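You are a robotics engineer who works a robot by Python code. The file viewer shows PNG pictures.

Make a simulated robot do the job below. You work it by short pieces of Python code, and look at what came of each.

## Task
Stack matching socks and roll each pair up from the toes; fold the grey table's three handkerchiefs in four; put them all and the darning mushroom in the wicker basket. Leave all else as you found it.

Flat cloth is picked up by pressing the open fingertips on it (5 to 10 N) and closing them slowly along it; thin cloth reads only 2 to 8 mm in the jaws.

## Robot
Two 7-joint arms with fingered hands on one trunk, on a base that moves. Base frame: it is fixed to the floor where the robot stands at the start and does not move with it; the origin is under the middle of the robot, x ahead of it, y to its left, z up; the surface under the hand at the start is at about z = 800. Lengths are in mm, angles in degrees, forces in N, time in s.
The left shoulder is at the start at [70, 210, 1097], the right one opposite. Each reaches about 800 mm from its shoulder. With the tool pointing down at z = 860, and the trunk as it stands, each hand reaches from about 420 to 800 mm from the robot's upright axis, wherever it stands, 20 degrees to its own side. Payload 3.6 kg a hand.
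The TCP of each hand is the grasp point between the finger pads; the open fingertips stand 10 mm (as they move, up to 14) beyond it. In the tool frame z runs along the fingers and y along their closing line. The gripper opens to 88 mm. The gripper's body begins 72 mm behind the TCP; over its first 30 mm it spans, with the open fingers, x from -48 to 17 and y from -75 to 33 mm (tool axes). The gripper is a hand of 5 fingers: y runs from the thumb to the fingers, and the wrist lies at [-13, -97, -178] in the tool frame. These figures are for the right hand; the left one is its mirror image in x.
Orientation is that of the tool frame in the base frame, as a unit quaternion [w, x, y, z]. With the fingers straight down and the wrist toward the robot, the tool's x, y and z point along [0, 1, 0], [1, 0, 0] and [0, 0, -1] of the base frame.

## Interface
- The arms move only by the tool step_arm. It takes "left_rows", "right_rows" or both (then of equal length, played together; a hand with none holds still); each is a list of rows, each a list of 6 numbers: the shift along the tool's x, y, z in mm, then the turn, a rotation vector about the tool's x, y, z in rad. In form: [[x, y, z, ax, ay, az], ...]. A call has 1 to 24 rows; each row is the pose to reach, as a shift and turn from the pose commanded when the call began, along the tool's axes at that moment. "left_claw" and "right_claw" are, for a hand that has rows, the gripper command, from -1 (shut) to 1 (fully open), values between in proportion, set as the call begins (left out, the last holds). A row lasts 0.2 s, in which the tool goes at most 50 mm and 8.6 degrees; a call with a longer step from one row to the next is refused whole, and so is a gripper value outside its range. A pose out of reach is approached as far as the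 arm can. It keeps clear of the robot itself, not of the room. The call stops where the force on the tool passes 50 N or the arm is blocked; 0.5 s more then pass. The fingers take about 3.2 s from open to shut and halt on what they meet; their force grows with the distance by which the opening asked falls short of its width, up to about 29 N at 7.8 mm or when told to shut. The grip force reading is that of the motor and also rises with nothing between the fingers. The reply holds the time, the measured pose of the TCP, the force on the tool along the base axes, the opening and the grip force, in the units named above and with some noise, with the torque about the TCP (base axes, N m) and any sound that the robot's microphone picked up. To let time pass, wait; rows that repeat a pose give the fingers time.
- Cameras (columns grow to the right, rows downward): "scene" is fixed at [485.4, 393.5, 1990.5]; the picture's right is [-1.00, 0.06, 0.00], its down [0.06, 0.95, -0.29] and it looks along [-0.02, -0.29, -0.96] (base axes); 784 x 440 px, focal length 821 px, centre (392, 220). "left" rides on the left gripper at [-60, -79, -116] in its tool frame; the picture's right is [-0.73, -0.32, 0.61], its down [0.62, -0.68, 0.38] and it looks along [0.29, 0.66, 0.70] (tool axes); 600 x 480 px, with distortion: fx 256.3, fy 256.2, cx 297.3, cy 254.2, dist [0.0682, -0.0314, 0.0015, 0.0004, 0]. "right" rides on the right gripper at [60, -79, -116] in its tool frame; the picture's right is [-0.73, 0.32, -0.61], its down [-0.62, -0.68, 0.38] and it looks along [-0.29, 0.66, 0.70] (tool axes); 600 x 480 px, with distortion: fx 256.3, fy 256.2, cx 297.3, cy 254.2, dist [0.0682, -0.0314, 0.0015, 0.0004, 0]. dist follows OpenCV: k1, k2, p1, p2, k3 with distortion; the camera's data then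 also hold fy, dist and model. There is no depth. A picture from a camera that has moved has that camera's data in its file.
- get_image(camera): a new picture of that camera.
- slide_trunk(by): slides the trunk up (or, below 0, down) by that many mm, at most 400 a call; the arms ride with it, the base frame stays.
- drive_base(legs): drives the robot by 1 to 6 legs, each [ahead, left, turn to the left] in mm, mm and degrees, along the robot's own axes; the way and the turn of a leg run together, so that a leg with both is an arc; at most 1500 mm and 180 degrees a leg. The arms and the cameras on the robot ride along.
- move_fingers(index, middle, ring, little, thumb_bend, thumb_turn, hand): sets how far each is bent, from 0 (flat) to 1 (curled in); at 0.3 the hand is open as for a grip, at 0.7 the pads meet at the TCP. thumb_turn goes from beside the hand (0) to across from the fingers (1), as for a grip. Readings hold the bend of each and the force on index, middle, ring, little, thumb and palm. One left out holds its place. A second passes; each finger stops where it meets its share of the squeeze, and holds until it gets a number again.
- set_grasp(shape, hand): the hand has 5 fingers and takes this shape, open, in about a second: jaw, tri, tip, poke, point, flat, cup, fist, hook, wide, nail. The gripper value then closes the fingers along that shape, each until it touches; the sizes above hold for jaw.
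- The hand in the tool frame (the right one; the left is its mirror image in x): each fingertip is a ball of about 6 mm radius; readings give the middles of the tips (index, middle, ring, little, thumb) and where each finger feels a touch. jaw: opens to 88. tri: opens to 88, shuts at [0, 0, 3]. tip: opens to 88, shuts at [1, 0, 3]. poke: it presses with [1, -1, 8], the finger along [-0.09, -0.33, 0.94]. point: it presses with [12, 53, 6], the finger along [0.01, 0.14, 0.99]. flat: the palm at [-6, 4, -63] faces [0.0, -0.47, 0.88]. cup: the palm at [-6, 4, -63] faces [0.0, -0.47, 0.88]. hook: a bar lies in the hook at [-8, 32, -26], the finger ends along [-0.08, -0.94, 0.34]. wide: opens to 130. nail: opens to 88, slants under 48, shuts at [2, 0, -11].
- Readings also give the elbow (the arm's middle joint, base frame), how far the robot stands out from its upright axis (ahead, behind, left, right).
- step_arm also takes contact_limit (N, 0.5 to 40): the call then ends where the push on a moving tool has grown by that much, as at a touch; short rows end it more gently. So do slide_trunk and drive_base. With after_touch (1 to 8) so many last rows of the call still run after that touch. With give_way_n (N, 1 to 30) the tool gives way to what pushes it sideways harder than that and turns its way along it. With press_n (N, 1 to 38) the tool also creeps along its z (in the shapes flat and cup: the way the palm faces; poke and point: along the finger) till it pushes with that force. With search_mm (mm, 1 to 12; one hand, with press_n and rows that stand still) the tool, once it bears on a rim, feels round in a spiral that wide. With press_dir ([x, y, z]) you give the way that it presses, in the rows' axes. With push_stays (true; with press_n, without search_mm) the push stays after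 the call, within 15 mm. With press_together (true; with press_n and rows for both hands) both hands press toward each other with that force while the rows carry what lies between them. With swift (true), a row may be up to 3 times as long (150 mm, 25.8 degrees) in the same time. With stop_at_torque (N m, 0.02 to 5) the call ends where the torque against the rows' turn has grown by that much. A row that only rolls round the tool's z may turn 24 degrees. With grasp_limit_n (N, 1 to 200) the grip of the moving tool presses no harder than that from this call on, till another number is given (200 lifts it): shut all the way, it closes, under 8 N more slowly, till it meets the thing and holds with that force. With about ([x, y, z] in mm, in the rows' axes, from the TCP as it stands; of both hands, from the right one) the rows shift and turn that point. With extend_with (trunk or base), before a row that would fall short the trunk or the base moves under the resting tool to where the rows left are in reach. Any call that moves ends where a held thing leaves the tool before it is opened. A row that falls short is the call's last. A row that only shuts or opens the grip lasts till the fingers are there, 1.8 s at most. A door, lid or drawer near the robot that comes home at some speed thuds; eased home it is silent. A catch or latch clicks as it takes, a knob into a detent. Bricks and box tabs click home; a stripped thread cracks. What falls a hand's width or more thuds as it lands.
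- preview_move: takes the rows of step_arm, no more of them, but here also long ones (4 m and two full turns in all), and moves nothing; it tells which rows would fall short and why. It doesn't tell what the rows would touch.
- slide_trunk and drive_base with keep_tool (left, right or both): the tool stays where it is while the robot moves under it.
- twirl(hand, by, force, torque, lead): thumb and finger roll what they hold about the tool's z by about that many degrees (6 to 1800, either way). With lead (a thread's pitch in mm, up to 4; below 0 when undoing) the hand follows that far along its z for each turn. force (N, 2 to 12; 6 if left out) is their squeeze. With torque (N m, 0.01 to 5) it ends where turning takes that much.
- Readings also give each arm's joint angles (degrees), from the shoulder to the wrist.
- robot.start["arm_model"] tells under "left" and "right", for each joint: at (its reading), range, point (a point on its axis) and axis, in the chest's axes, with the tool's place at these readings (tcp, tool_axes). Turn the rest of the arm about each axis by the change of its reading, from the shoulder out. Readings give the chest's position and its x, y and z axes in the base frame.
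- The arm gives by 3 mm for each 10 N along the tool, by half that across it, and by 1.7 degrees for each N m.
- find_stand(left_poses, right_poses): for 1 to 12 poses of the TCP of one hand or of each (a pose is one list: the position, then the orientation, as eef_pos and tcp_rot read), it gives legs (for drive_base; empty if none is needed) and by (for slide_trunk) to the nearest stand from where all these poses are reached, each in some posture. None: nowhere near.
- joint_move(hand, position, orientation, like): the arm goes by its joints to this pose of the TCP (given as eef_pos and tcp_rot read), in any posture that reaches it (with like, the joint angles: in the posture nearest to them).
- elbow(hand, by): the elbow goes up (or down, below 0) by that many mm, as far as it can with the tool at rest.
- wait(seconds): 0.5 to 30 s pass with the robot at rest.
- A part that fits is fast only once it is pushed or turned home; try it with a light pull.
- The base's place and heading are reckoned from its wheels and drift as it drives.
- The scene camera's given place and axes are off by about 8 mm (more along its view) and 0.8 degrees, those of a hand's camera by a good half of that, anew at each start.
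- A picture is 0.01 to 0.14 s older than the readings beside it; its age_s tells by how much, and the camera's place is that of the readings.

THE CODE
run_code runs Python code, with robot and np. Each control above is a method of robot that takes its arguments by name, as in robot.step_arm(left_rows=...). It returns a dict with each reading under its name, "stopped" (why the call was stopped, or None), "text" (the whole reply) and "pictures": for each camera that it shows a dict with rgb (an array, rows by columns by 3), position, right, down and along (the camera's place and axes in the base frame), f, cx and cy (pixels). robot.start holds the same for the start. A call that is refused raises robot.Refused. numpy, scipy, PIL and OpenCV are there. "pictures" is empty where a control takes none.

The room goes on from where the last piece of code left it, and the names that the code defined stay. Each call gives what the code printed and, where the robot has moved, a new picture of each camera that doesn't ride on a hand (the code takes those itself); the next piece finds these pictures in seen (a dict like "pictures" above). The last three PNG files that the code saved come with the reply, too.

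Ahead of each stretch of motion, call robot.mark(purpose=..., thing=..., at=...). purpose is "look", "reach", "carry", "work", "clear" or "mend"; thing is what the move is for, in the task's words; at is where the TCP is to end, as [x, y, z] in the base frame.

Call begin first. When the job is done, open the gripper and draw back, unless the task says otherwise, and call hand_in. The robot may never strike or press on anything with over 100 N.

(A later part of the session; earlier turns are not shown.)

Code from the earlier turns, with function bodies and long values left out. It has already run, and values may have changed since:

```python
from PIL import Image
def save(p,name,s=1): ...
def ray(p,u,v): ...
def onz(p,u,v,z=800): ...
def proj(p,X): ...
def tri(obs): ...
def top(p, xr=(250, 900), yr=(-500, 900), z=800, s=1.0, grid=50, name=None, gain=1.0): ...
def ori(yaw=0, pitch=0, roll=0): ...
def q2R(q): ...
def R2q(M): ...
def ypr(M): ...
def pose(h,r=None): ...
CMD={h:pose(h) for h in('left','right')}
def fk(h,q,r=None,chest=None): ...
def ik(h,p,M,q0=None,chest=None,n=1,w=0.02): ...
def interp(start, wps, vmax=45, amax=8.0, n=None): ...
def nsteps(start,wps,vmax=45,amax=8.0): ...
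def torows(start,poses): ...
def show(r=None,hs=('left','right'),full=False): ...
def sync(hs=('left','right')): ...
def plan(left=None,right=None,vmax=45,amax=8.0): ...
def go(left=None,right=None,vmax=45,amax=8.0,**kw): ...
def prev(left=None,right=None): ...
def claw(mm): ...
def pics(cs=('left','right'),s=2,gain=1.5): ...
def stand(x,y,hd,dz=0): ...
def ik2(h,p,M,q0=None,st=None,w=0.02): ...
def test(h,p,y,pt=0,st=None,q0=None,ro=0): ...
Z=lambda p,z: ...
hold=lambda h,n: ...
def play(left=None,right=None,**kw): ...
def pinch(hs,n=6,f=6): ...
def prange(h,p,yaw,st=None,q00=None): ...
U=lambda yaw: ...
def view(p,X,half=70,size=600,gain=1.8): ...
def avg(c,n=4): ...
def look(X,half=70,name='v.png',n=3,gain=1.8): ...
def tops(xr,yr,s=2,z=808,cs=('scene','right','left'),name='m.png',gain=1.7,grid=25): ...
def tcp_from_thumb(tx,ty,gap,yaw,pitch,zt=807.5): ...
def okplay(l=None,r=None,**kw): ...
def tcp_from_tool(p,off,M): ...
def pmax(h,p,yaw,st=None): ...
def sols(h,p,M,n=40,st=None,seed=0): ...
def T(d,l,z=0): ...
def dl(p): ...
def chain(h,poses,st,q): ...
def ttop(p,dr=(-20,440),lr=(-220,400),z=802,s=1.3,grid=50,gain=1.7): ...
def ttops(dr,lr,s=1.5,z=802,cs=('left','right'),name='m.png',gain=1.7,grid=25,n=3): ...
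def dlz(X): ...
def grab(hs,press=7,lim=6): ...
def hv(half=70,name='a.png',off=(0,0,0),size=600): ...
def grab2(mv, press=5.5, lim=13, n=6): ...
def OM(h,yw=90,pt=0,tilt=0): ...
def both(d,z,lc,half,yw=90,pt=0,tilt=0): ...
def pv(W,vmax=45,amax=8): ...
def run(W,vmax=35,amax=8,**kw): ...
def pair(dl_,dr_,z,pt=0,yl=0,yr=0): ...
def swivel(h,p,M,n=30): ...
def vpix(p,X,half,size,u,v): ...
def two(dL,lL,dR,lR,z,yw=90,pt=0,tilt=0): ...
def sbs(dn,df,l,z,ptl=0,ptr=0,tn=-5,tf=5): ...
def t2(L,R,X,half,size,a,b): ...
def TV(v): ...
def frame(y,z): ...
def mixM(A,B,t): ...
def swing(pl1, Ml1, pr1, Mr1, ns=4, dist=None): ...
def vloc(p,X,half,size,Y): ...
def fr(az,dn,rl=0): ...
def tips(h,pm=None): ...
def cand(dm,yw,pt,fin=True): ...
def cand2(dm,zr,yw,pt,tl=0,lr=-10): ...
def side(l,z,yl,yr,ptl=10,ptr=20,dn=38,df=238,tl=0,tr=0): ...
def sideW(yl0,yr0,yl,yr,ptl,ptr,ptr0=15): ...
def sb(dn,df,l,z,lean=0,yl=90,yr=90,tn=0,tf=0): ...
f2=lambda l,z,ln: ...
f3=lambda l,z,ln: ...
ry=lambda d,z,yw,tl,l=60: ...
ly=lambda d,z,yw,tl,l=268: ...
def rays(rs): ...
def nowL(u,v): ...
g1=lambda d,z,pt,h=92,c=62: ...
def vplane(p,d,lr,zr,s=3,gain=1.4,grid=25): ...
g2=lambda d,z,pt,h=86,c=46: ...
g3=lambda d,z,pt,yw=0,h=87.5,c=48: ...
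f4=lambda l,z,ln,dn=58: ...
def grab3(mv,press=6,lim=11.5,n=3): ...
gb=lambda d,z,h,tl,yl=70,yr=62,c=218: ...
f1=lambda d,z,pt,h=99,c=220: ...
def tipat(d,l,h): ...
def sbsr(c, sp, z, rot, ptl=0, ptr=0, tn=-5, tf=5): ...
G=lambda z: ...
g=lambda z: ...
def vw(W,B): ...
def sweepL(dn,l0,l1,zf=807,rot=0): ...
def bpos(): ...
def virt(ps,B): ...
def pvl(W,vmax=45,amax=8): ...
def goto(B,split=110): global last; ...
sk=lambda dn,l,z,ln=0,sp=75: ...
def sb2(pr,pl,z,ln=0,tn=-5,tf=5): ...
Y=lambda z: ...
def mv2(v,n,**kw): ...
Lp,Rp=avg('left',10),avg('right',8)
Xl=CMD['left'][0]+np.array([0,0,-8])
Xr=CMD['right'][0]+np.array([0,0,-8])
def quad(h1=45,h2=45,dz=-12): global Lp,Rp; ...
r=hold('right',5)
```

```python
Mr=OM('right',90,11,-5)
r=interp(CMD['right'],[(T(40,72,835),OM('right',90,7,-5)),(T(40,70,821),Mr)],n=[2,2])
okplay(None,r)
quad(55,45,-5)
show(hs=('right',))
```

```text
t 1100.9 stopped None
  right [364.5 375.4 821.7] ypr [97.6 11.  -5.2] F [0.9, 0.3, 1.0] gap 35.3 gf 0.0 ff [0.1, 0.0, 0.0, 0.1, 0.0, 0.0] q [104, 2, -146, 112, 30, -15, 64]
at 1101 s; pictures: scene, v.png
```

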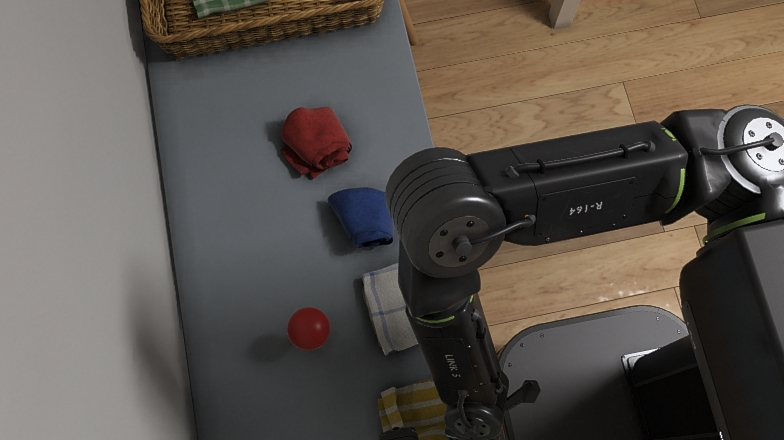

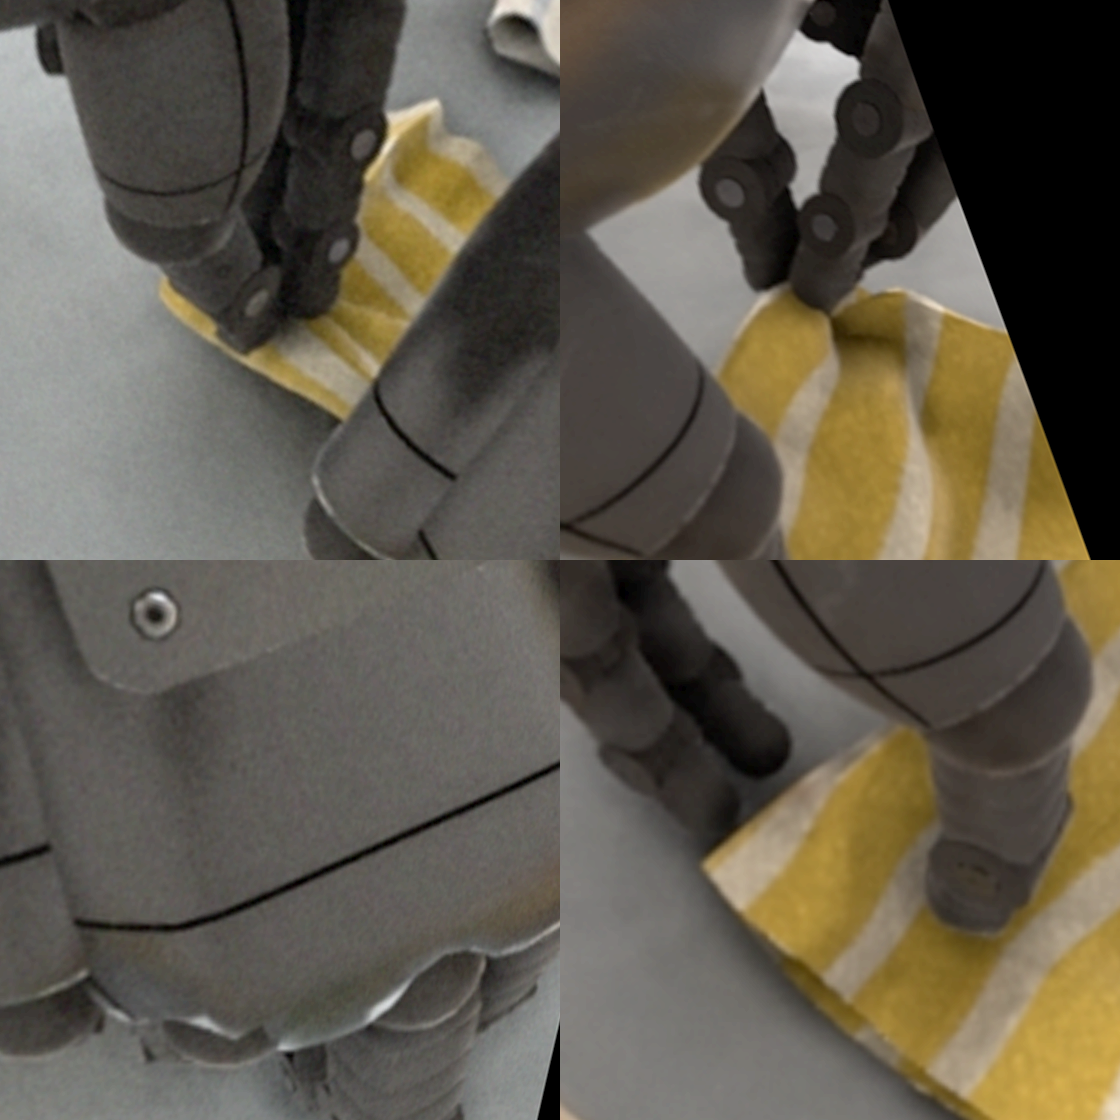

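```python
r=interp(CMD['right'],[(T(40,63,821),Mr)],n=[6])
okplay(None,r+[r[-1]]*3,rc=-1,grasp_limit_n=10)
show(hs=('right',),full=True)
quad(55,45,-5)
```

```text
t 1103.2 stopped None
  right [365.7 368.4 820.6] ypr [97.2 11.1 -4.9] F [0.6, 0.2, 1.2] gap 0.0 gf 9.9 ff [0.0, 0.0, 0.1, 0.0, 0.0, 0.0] q [101, 6, -144, 113, 37, -18, 54]
    tips [[8.9, 0.2, 2.8], [-9.4, 0.0, 4.0], [-21.0, -6.3, -48.0], [-29.9, -7.0, -53.4], [-0.3, -8.4, 3.3]] bend [0.71, 0.71, 0.97, 0.98, 0.7, 1.0] elbow [413.0, 140.0, 1251.0]
at 1103 s; pictures: scene, v.png
```

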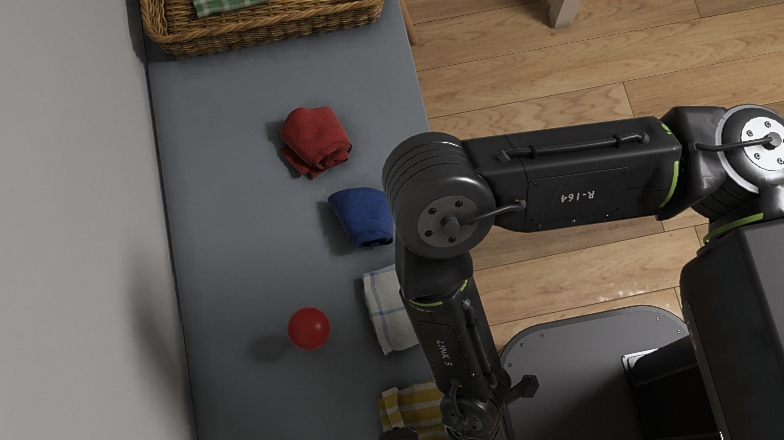

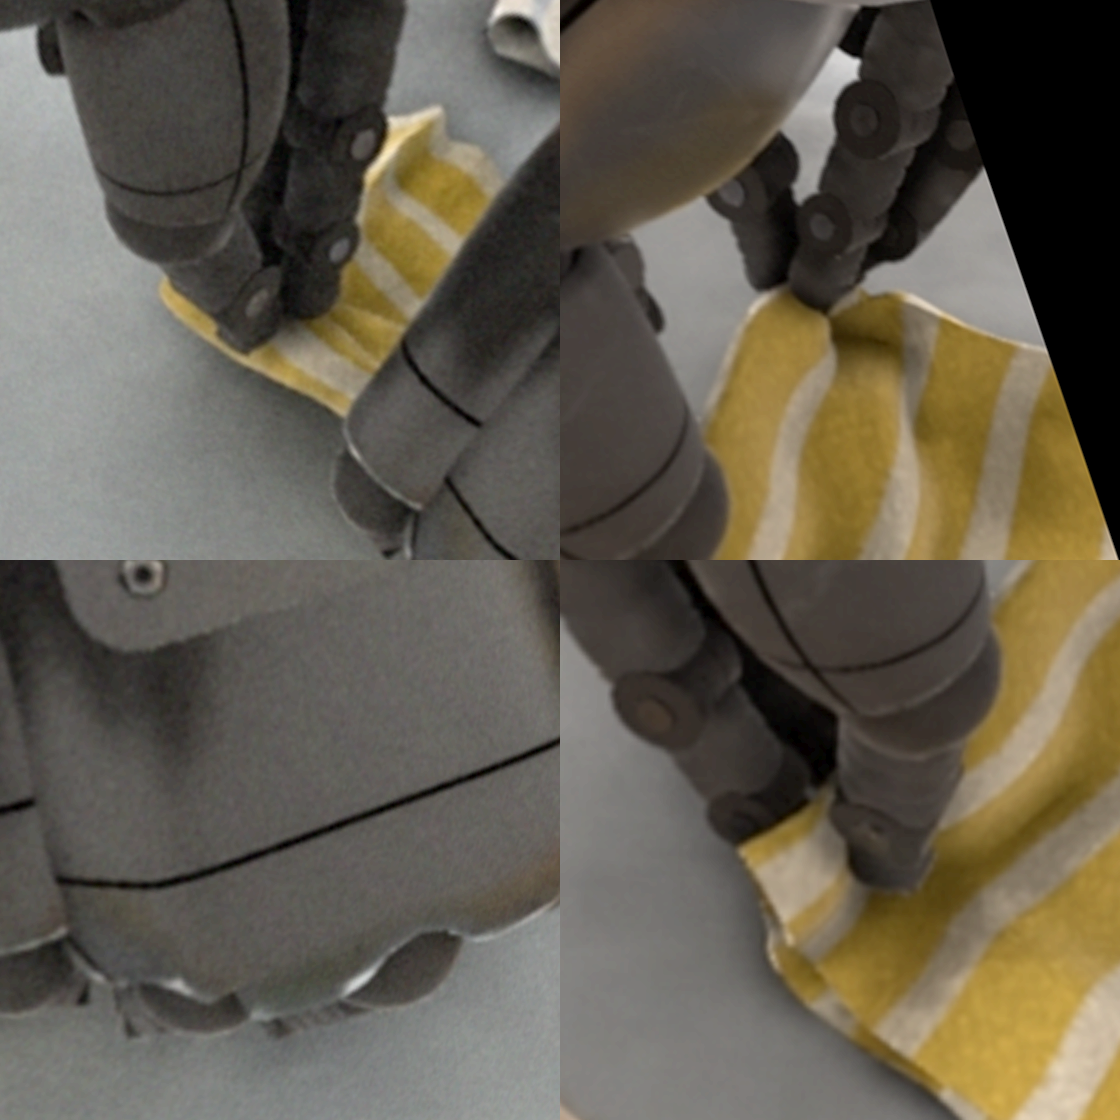

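```python
def sy(dn,l,z,ln=0,dl_=6,dz=10,sp=78):
    return (T(dn+sp,l+dl_,z+dz),OM('left',90,ln,5)),(T(dn,l,z),OM('right',90,-ln,-5))
robot.mark(purpose='carry',thing='yellow handkerchief',at=T(60,20,960).tolist())
W=[sy(40,48,848,-3,4,10),sy(42,25,895,0),sy(55,15,960,0)]
print(pvl(W))
run(W,vmax=16)
show()
hv(110,off=(0,0,-50))
```

```text
(6, ['every row is in reach'])
t 1106.8 stopped None
  left [463.2 340.6 970.2] ypr [-81.1  -0.3  -5. ] F [-1.7, -0.6, -0.5] gap 0.0 gf 10.0 ff [0.0, 0.0, 0.0, 0.0, 0.0, 0.1] q [94, 26, -107, 98, 114, -42, -29]
  right [386.4 321.4 959.2] ypr [98.4 -0.1 -5.1] F [1.4, 0.0, 0.2] gap 0.0 gf 10.1 ff [0.1, 0.0, 0.1, 0.0, 0.0, 0.0] q [122, 28, -143, 128, 92, -8, -6]
at 1107 s; pictures: scene, a.png
```

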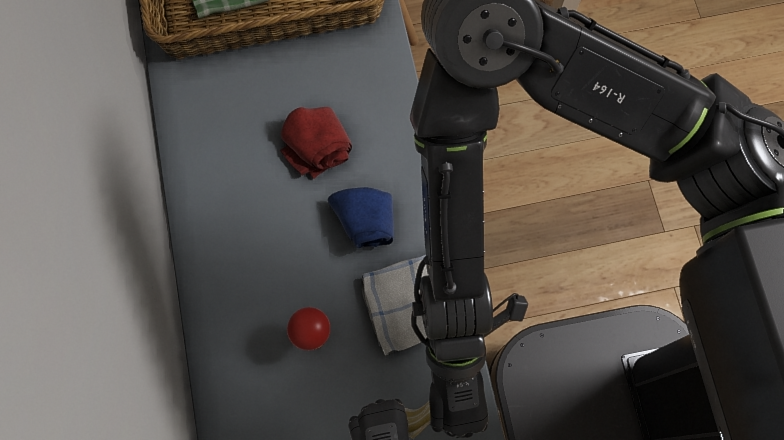

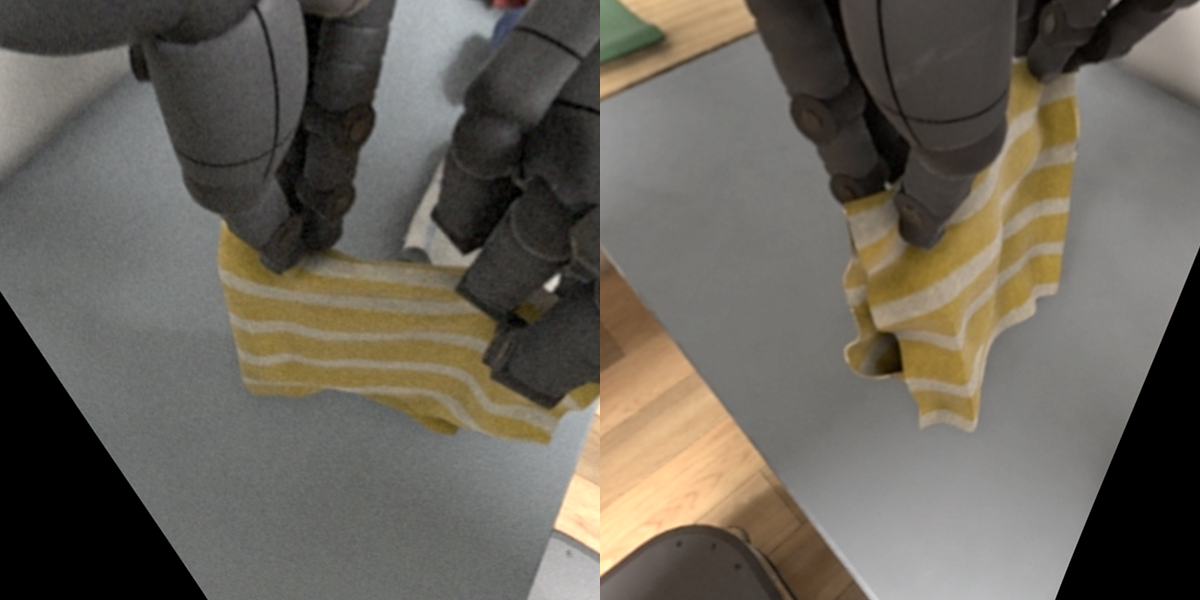

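```python
Lp,Rp=avg('left',12),avg('right',8)
X=T(70,12,875)
Image.fromarray(np.hstack([view(Lp,X,75,700,2.4),view(Rp,X,75,700,2.0)])).save('v.png')
print(dlz(np.array(Lp['position'])),dlz(np.array(Rp['position'])))
Image.fromarray(view(avg('scene',4),T(90,12,900),120,600,2.0)).save('b.png')
```

```text
[  82.7  100.3 1091.3] [ -16.3  -65.7 1070.1]
at 1107 s; pictures: v.png, b.png
```

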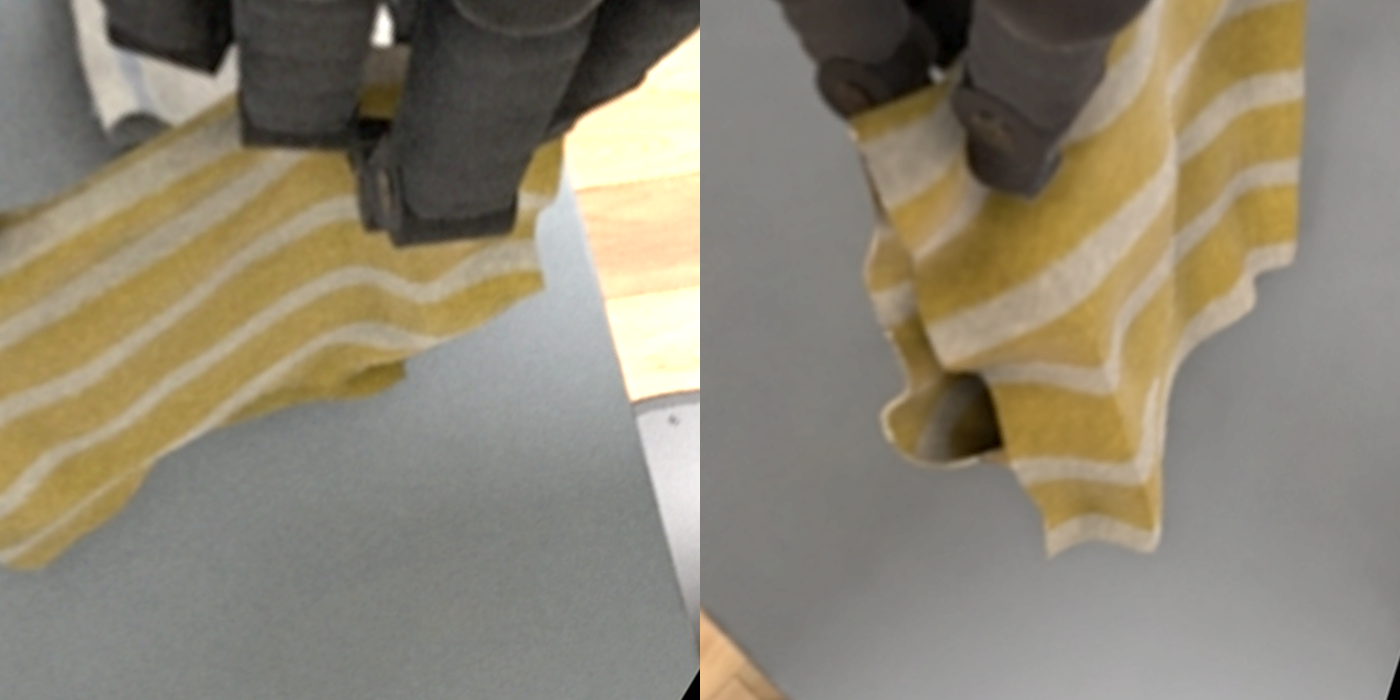

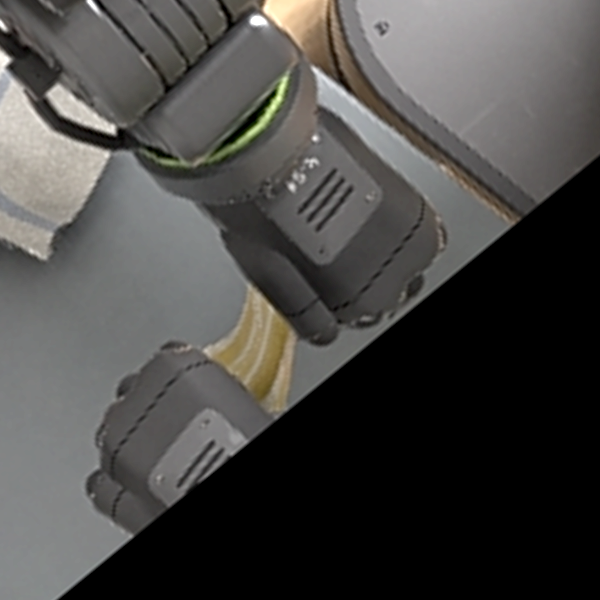

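```python
for a,b in [((405,377),(348,555)),((543,287),(183,412)),((555,205),(165,275)),((405,377),(300,455)),((30,568),(596,262))]:
    print(a,b,t2(Lp,Rp,X,75,700,a,b))
```

```text
(405, 377) (348, 555) (array([ 52.4,  -3.4, 812.1]), [0.0, 0.0])
(543, 287) (183, 412) (array([ 30.7,  15.1, 899.3]), [1.7, 1.7])
(555, 205) (165, 275) (array([ 35.4,  17.1, 935.7]), [1.5, 1.5])
(405, 377) (300, 455) (array([ 54.7,  11.2, 848.6]), [1.9, 1.9])
(30, 568) (596, 262) (array([174.2,  17.7, 786.3]), [14.9, 14.9])
at 1107 s; pictures: none, as the robot has not moved
```

```python
Bcur=bpos(); B=(-312,-615,0,0)
S=[sy(80,-820,985,-5),sy(80,-824,925,-6),sy(82,-785,903,-7),sy(84,-708,828,-10)]
W=vw([sy(85,-690,1032)],B)
print(pvl(W),pvl(W+vw(S,B)))
if 'every' in pvl(W+vw(S,B))[1][0]:
    robot.mark(purpose='carry',thing='yellow handkerchief',at=T(84,-708,828).tolist())
    run(W,vmax=25)
    goto(B)
    show()
    ttops((-10,380),(-920,-560),s=1.9,z=808,gain=2.4)
    hv(110,off=(0,0,-50))
```

```text
(2, ['every row is in reach']) (12, ['every row is in reach'])
[[9.6, -667.2, 0.3]]
None [-3.136e+02 -6.163e+02 -3.000e-01]
t 1113.3 stopped None
  left [ 592.  -359.5 1042.1] ypr [-82.1   0.2  -5.2] F [-1.0, 0.2, 0.0] gap 0.0 gf 10.6 ff [0.1, 0.0, 0.0, 0.0, 0.0, 0.0] q [99, 19, -100, 88, 120, -52, -29]
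  right [ 515.5 -375.7 1031.7] ypr [98.4 -0.1 -5.2] F [1.0, 0.1, 0.1] gap 0.0 gf 9.6 ff [0.0, 0.0, 0.0, 0.0, 0.1, 0.1] q [120, 48, -125, 126, 114, -34, -31]
at 1114 s; pictures: scene, m.png, a.png
```

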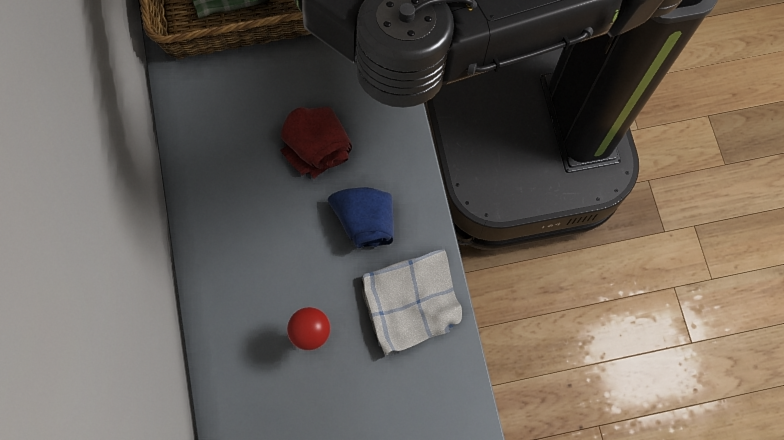

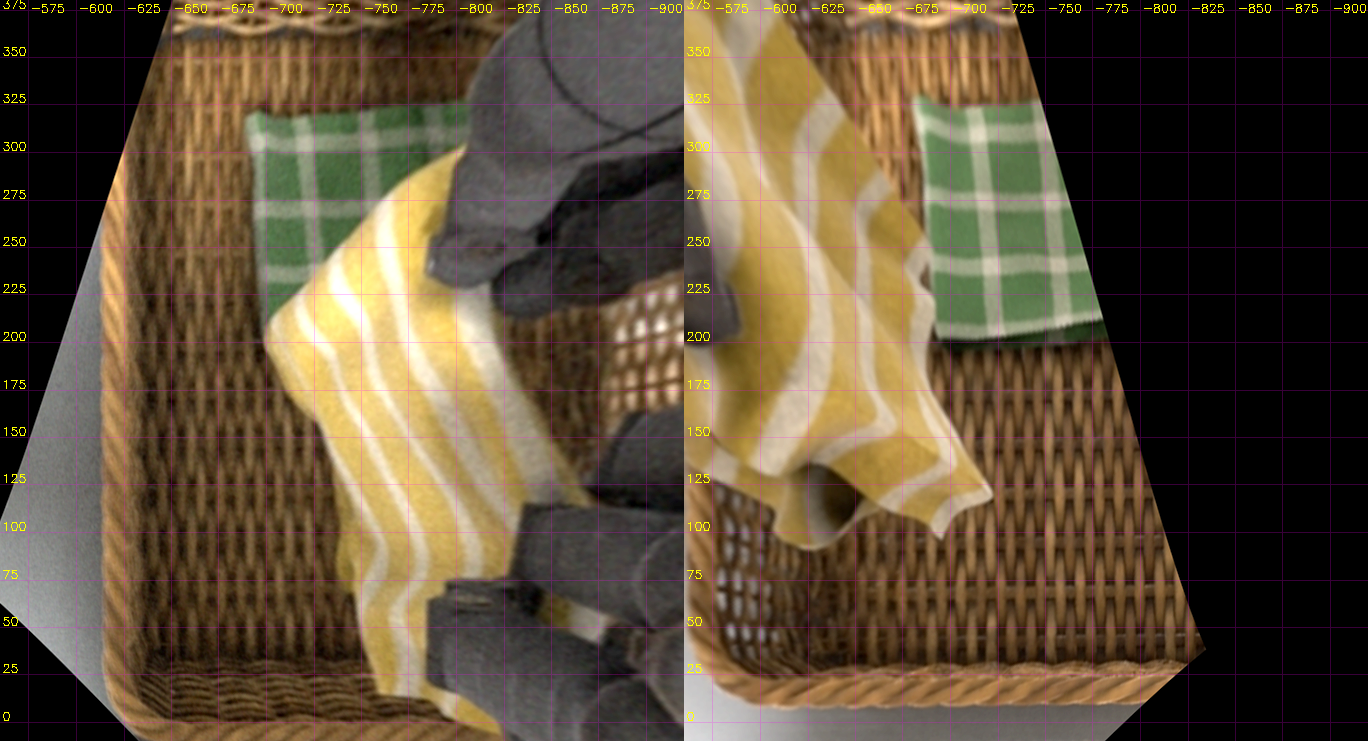

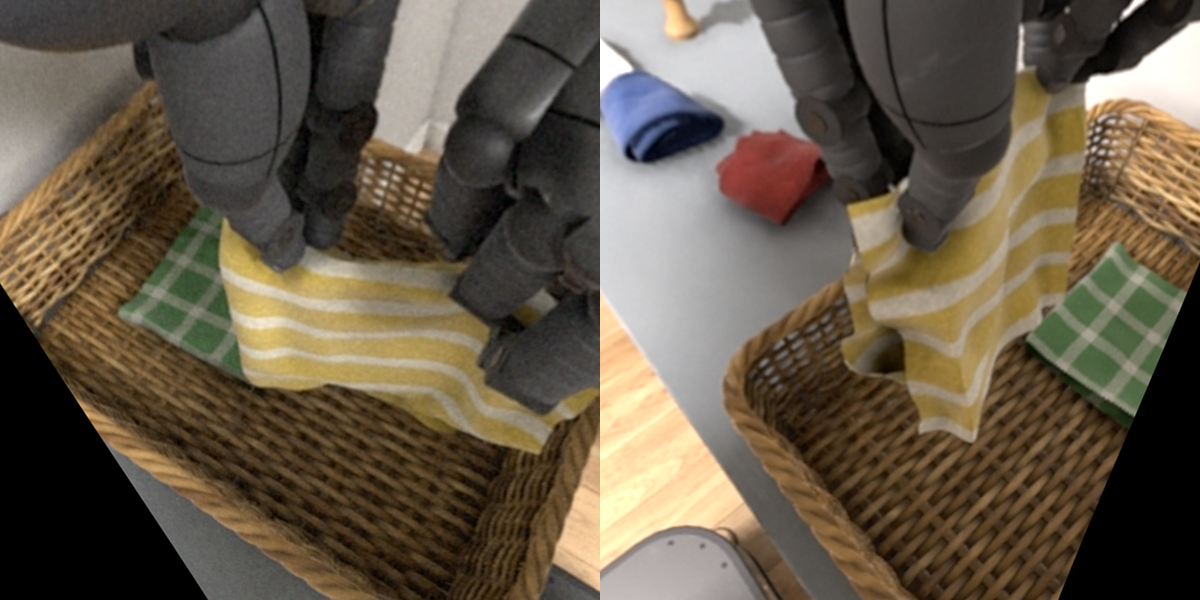

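```python
W=[sy(76,-790,1010,-2),sy(70,-824,975,-5),sy(66,-830,930,-6)]
W2=[sy(66,-826,916,-6),sy(75,-788,903,-7),sy(79,-757,878,-8)]
t=pvl(W+W2+[sy(80,-708,828,-10)]);print(t)
if 'every' in t[1][0]:
    l,r=plan([w[0] for w in W],[w[1] for w in W],25,8)
    l+=interp(l[-1],[w[0] for w in W2],vmax=10); r+=interp(r[-1],[w[1] for w in W2],vmax=10)
    print(len(l),len(r))
    okplay(l,r)
    show()
    hv(110,off=(0,0,-40))
    ttops((0,230),(-900,-650),s=2.6,z=808,gain=2.4)
```

```text
(12, ['every row is in reach'])
20 20
t 1118.9 stopped None
  left [ 599.7 -421.7  887.6] ypr [-81.2  -7.6  -4.8] F [-0.8, 0.4, -0.7] gap 0.0 gf 9.8 ff [0.1, 0.0, 0.0, 0.0, 0.0, 0.0] q [74, 10, -96, 76, 106, -40, -37]
  right [ 523.8 -438.8  878. ] ypr [98.1  7.6 -5.2] F [0.9, 0.1, 0.6] gap 0.0 gf 10.3 ff [0.0, 0.0, 0.0, 0.0, 0.1, 0.0] q [95, 53, -125, 120, 86, -33, -29]
at 1119 s; pictures: scene, a.png, m.png
```

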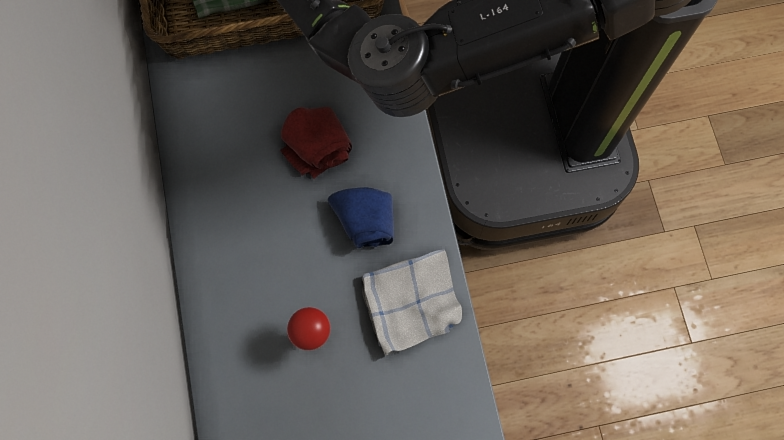

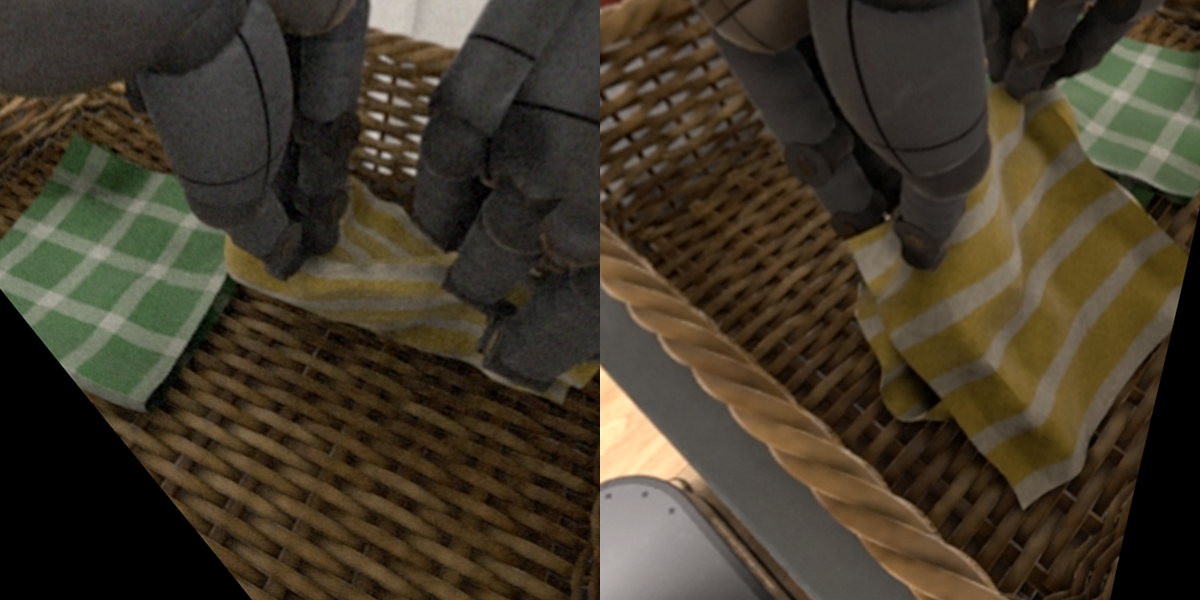

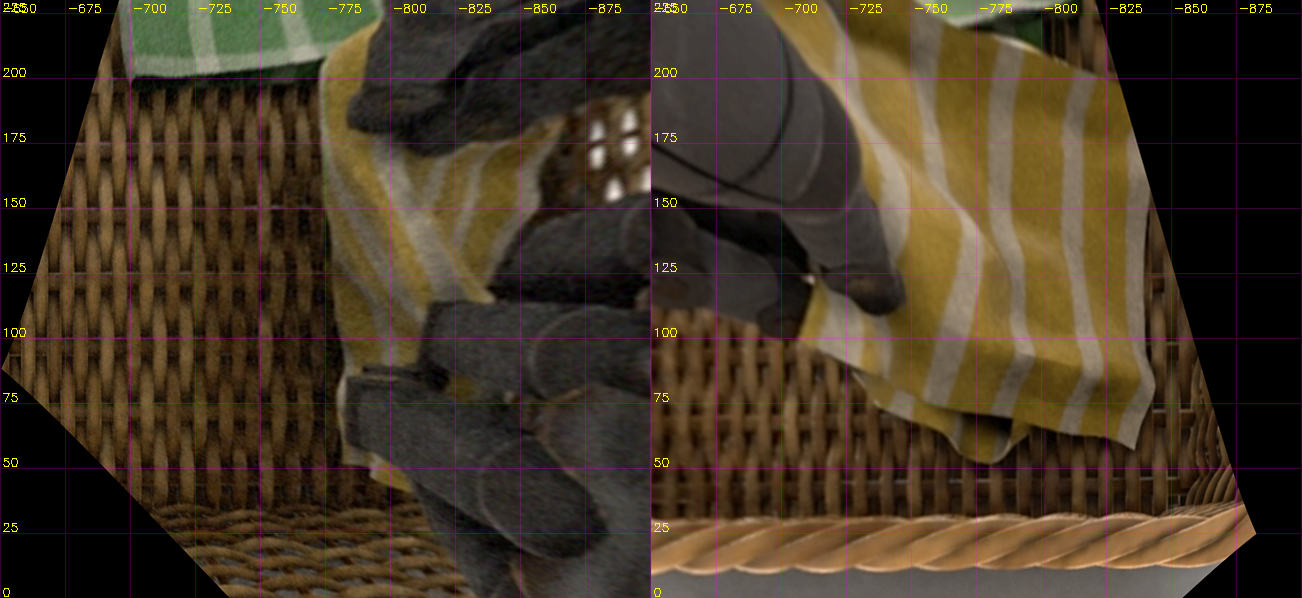

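```python
run([sy(80,-731,850,-9,2,5),sy(80,-714,828,-10,-1,0)],vmax=10)
robot.mark(purpose='clear',thing='yellow handkerchief',at=T(80,-704,885).tolist())
a=sy(80,-710,825,-10,-3,1); b=sy(80,-697,825,-10,-10,3); c=sy(82,-700,882,-8,-5,0)
l=interp(CMD['left'],[a[0],b[0],b[0],c[0]],n=[2,4,2,4]); r=interp(CMD['right'],[a[1],b[1],b[1],c[1]],n=[2,4,2,4])
okplay(l,r,lc=claw(32),rc=claw(32))
show()
hv(120,off=(0,0,-30))
ttops((0,230),(-900,-650),s=2.6,z=808,gain=2.4)
```

```text
t 1124.1 stopped None
  left [ 596.  -373.3  881.3] ypr [-80.7  -8.5  -4.8] F [-0.1, 1.3, -1.1] gap 32.3 gf 0.0 ff [0.1, 0.0, 0.1, 0.0, 0.0, 0.0] q [72, 18, -96, 81, 108, -39, -42]
  right [ 518.1 -380.7  881.9] ypr [97.5  8.6 -5.3] F [0.7, 0.0, 0.4] gap 31.9 gf 0.0 ff [0.1, 0.2, 0.1, 0.0, 0.0, 0.0] q [93, 42, -121, 119, 78, -35, -13]
at 1124 s; pictures: scene, a.png, m.png
```

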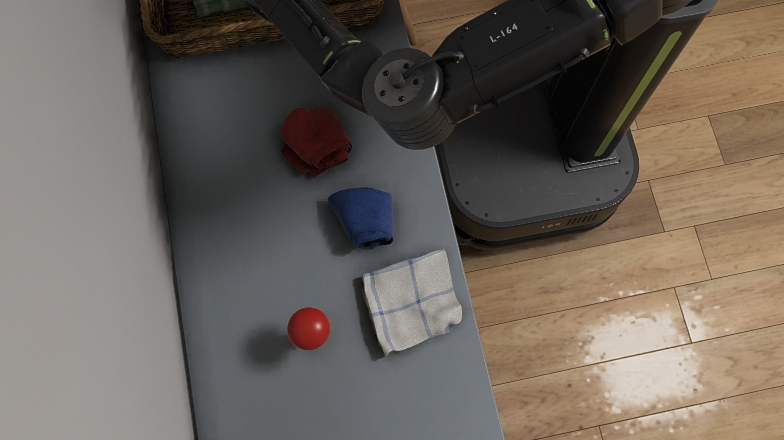

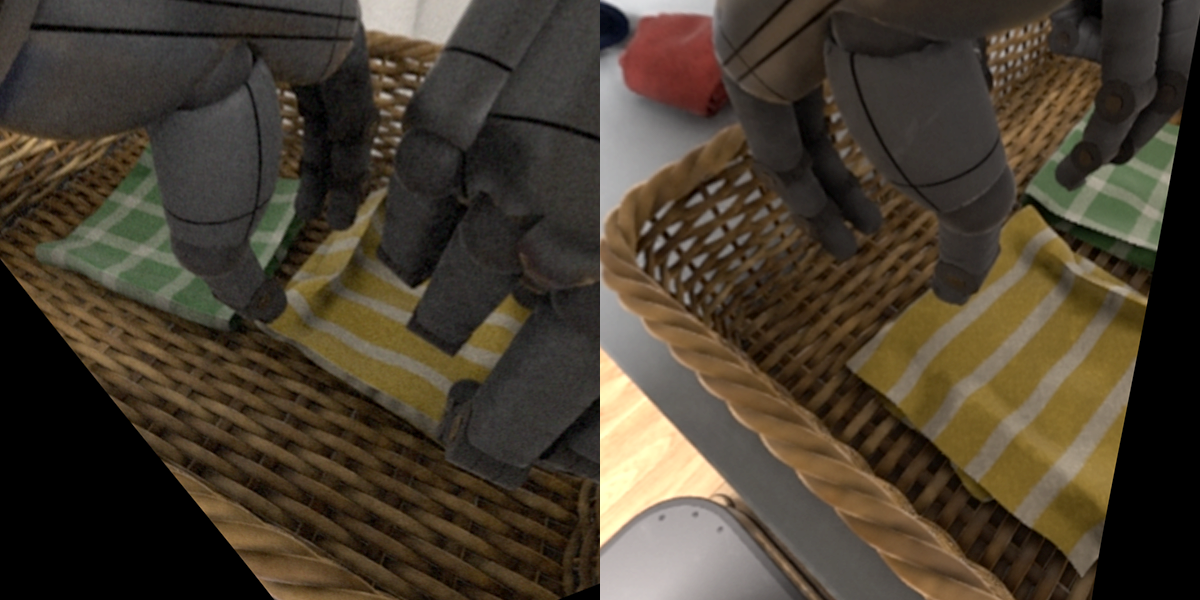

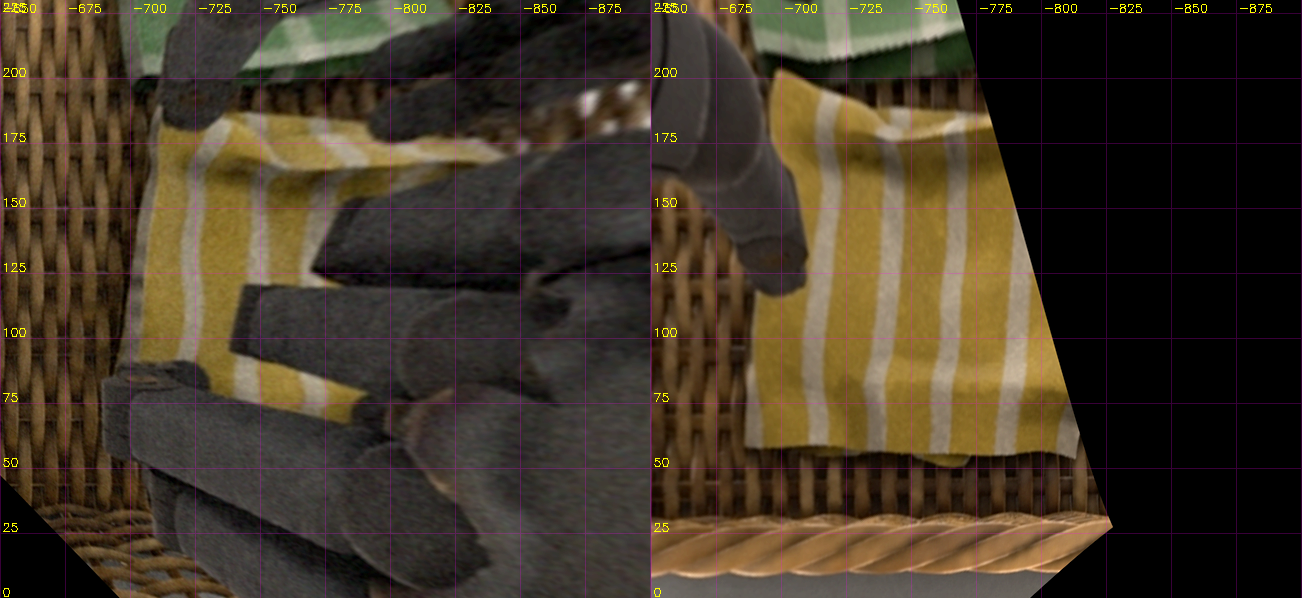

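```python
Bcur=bpos(); Bw=(-322,-225,0,0)
W=[sy(82,-690,935,-3,0,0)]+vw([sy(60,-225,950,0,0,0,80)],Bw)
print(pvl(W))
robot.mark(purpose='reach',thing='white handkerchief',at=T(45,-220,900).tolist())
run(W,vmax=35)
ttops((0,400),(-900,-600),s=2.0,z=808,gain=2.4,name='b.png')
goto(Bw)
show()
ttops((-20,200),(-300,-60),s=3,z=804,gain=1.3)
Lp,Rp=avg('left',8),avg('right',6); X=T(85,-200,808)
Image.fromarray(np.hstack([view(Lp,X,90,650,1.6),view(Rp,X,90,650,1.3)])).save('v.png')
print(dlz(np.array(Lp['position'])),dlz(np.array(Rp['position'])))
```

```text
(4, ['every row is in reach'])
[[-9.4, 391.4, 0.3]]
None [-3.256e+02 -2.314e+02 -1.000e-01]
t 1128.4 stopped None
  left [508.5  90.6 951. ] ypr [-81.7   0.3  -5.2] F [-1.3, -0.3, -0.5] gap 32.3 gf 0.0 ff [0.0, 0.0, 0.0, 0.0, 0.0, 0.0] q [84, 31, -97, 96, 108, -50, -33]
  right [429.7  80.  950.2] ypr [98.2 -0.2 -4.6] F [0.5, -0.1, 0.8] gap 31.5 gf 0.1 ff [0.0, 0.0, 0.1, 0.0, 0.0, 0.1] q [97, 36, -114, 122, 81, -33, -4]
[  92.6 -154.  1073.1] [  -7.8 -310.7 1061.4]
at 1128 s; pictures: scene, b.png, m.png, v.png
```

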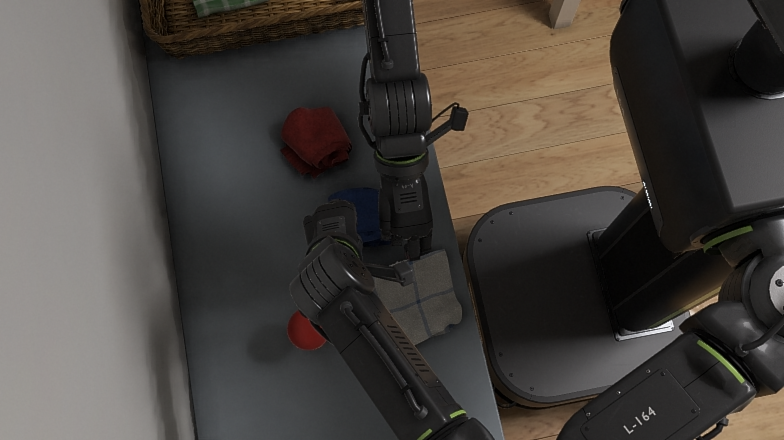

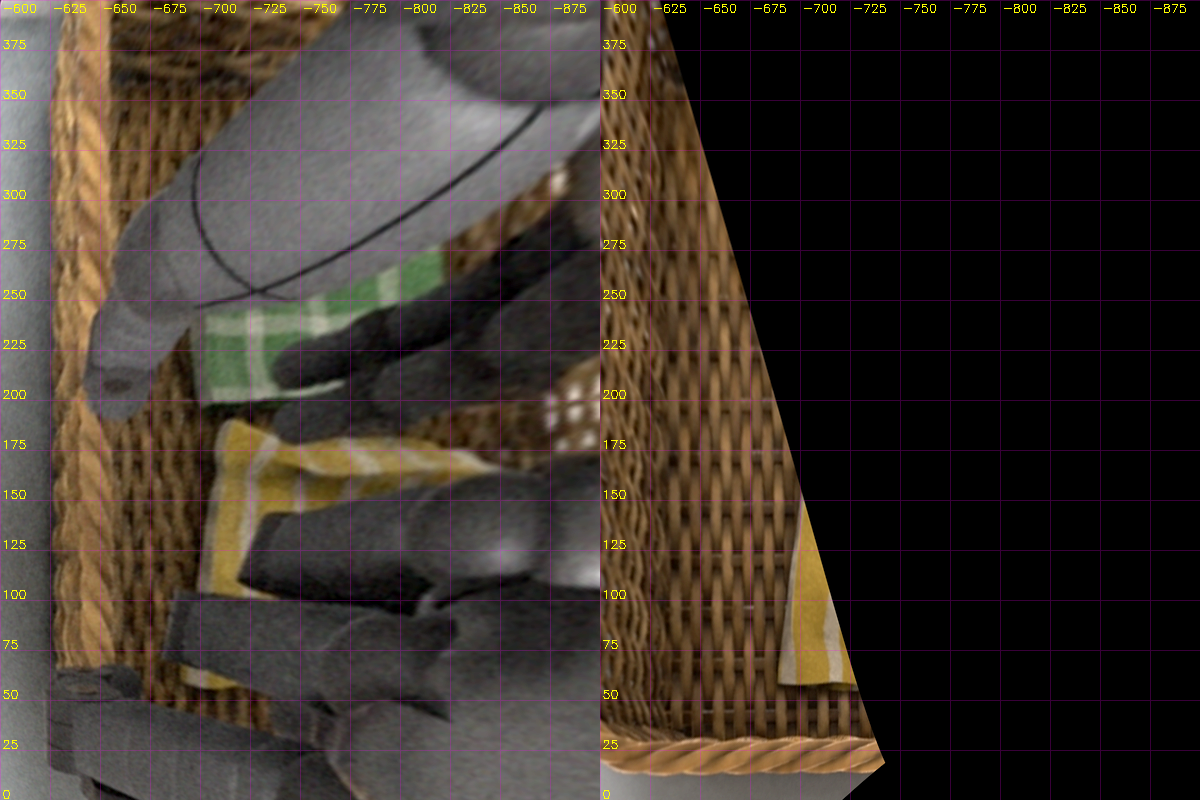

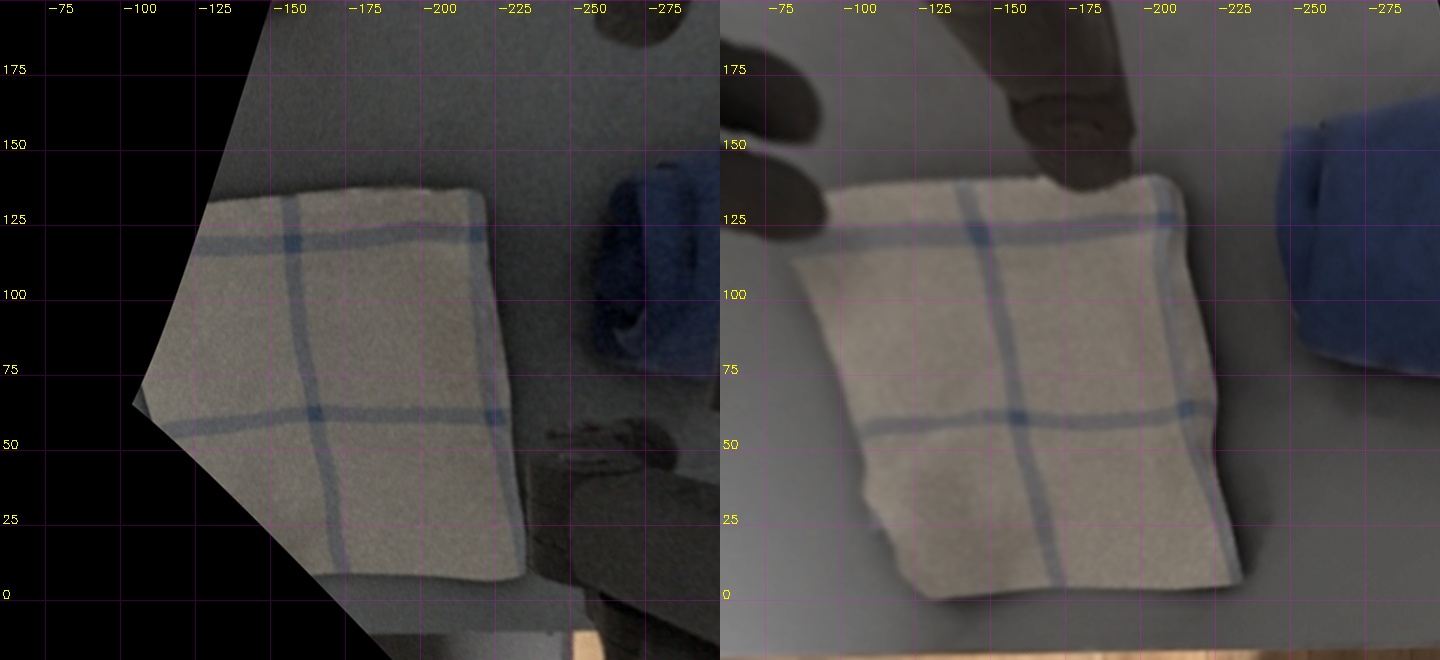

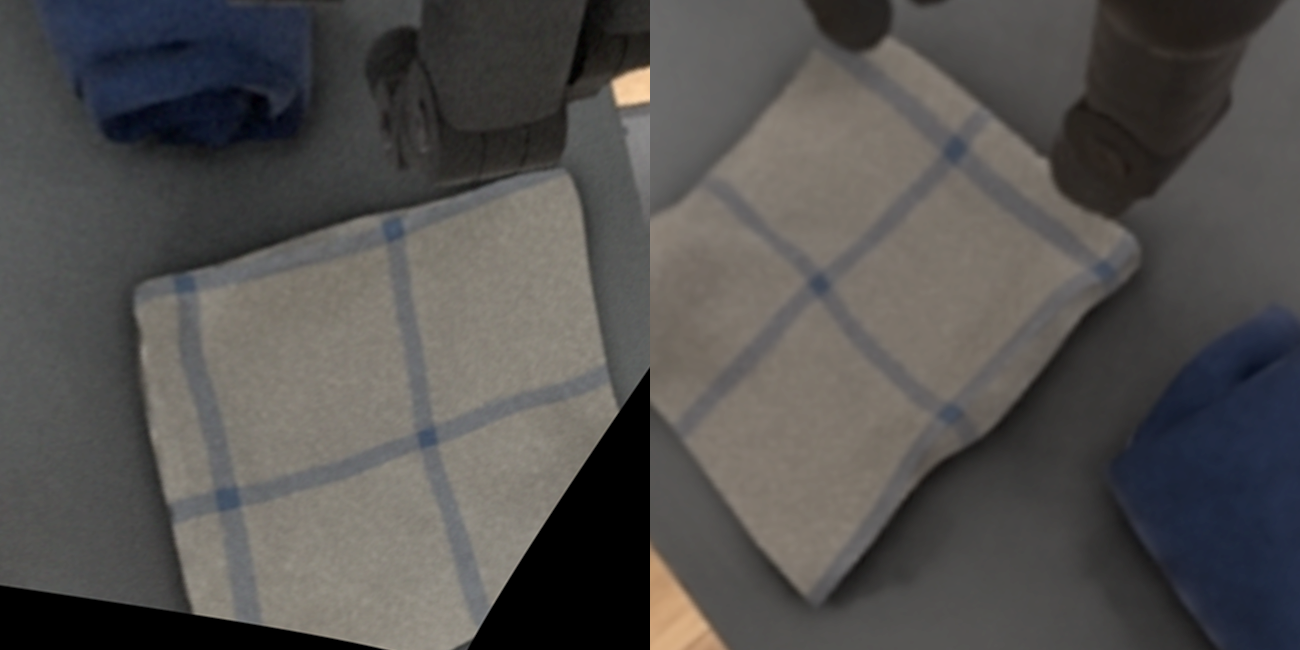

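```python
Lp,Rp,Sp=avg('left',16),avg('right',10),avg('scene',6); X=T(125,-290,825)
Image.fromarray(np.hstack([view(Lp,X,75,700,4.5),view(Rp,X,75,700,3.5)])).save('v.png')
Image.fromarray(np.hstack([ttop(p,(40,240),(-390,-200),825,3,25,3.5) for p in (Lp,Rp)])).save('m.png')
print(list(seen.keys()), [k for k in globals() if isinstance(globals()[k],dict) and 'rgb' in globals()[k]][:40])
```

```text
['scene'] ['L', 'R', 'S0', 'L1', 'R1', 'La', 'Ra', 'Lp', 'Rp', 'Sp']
at 1128 s; pictures: v.png, m.png
```

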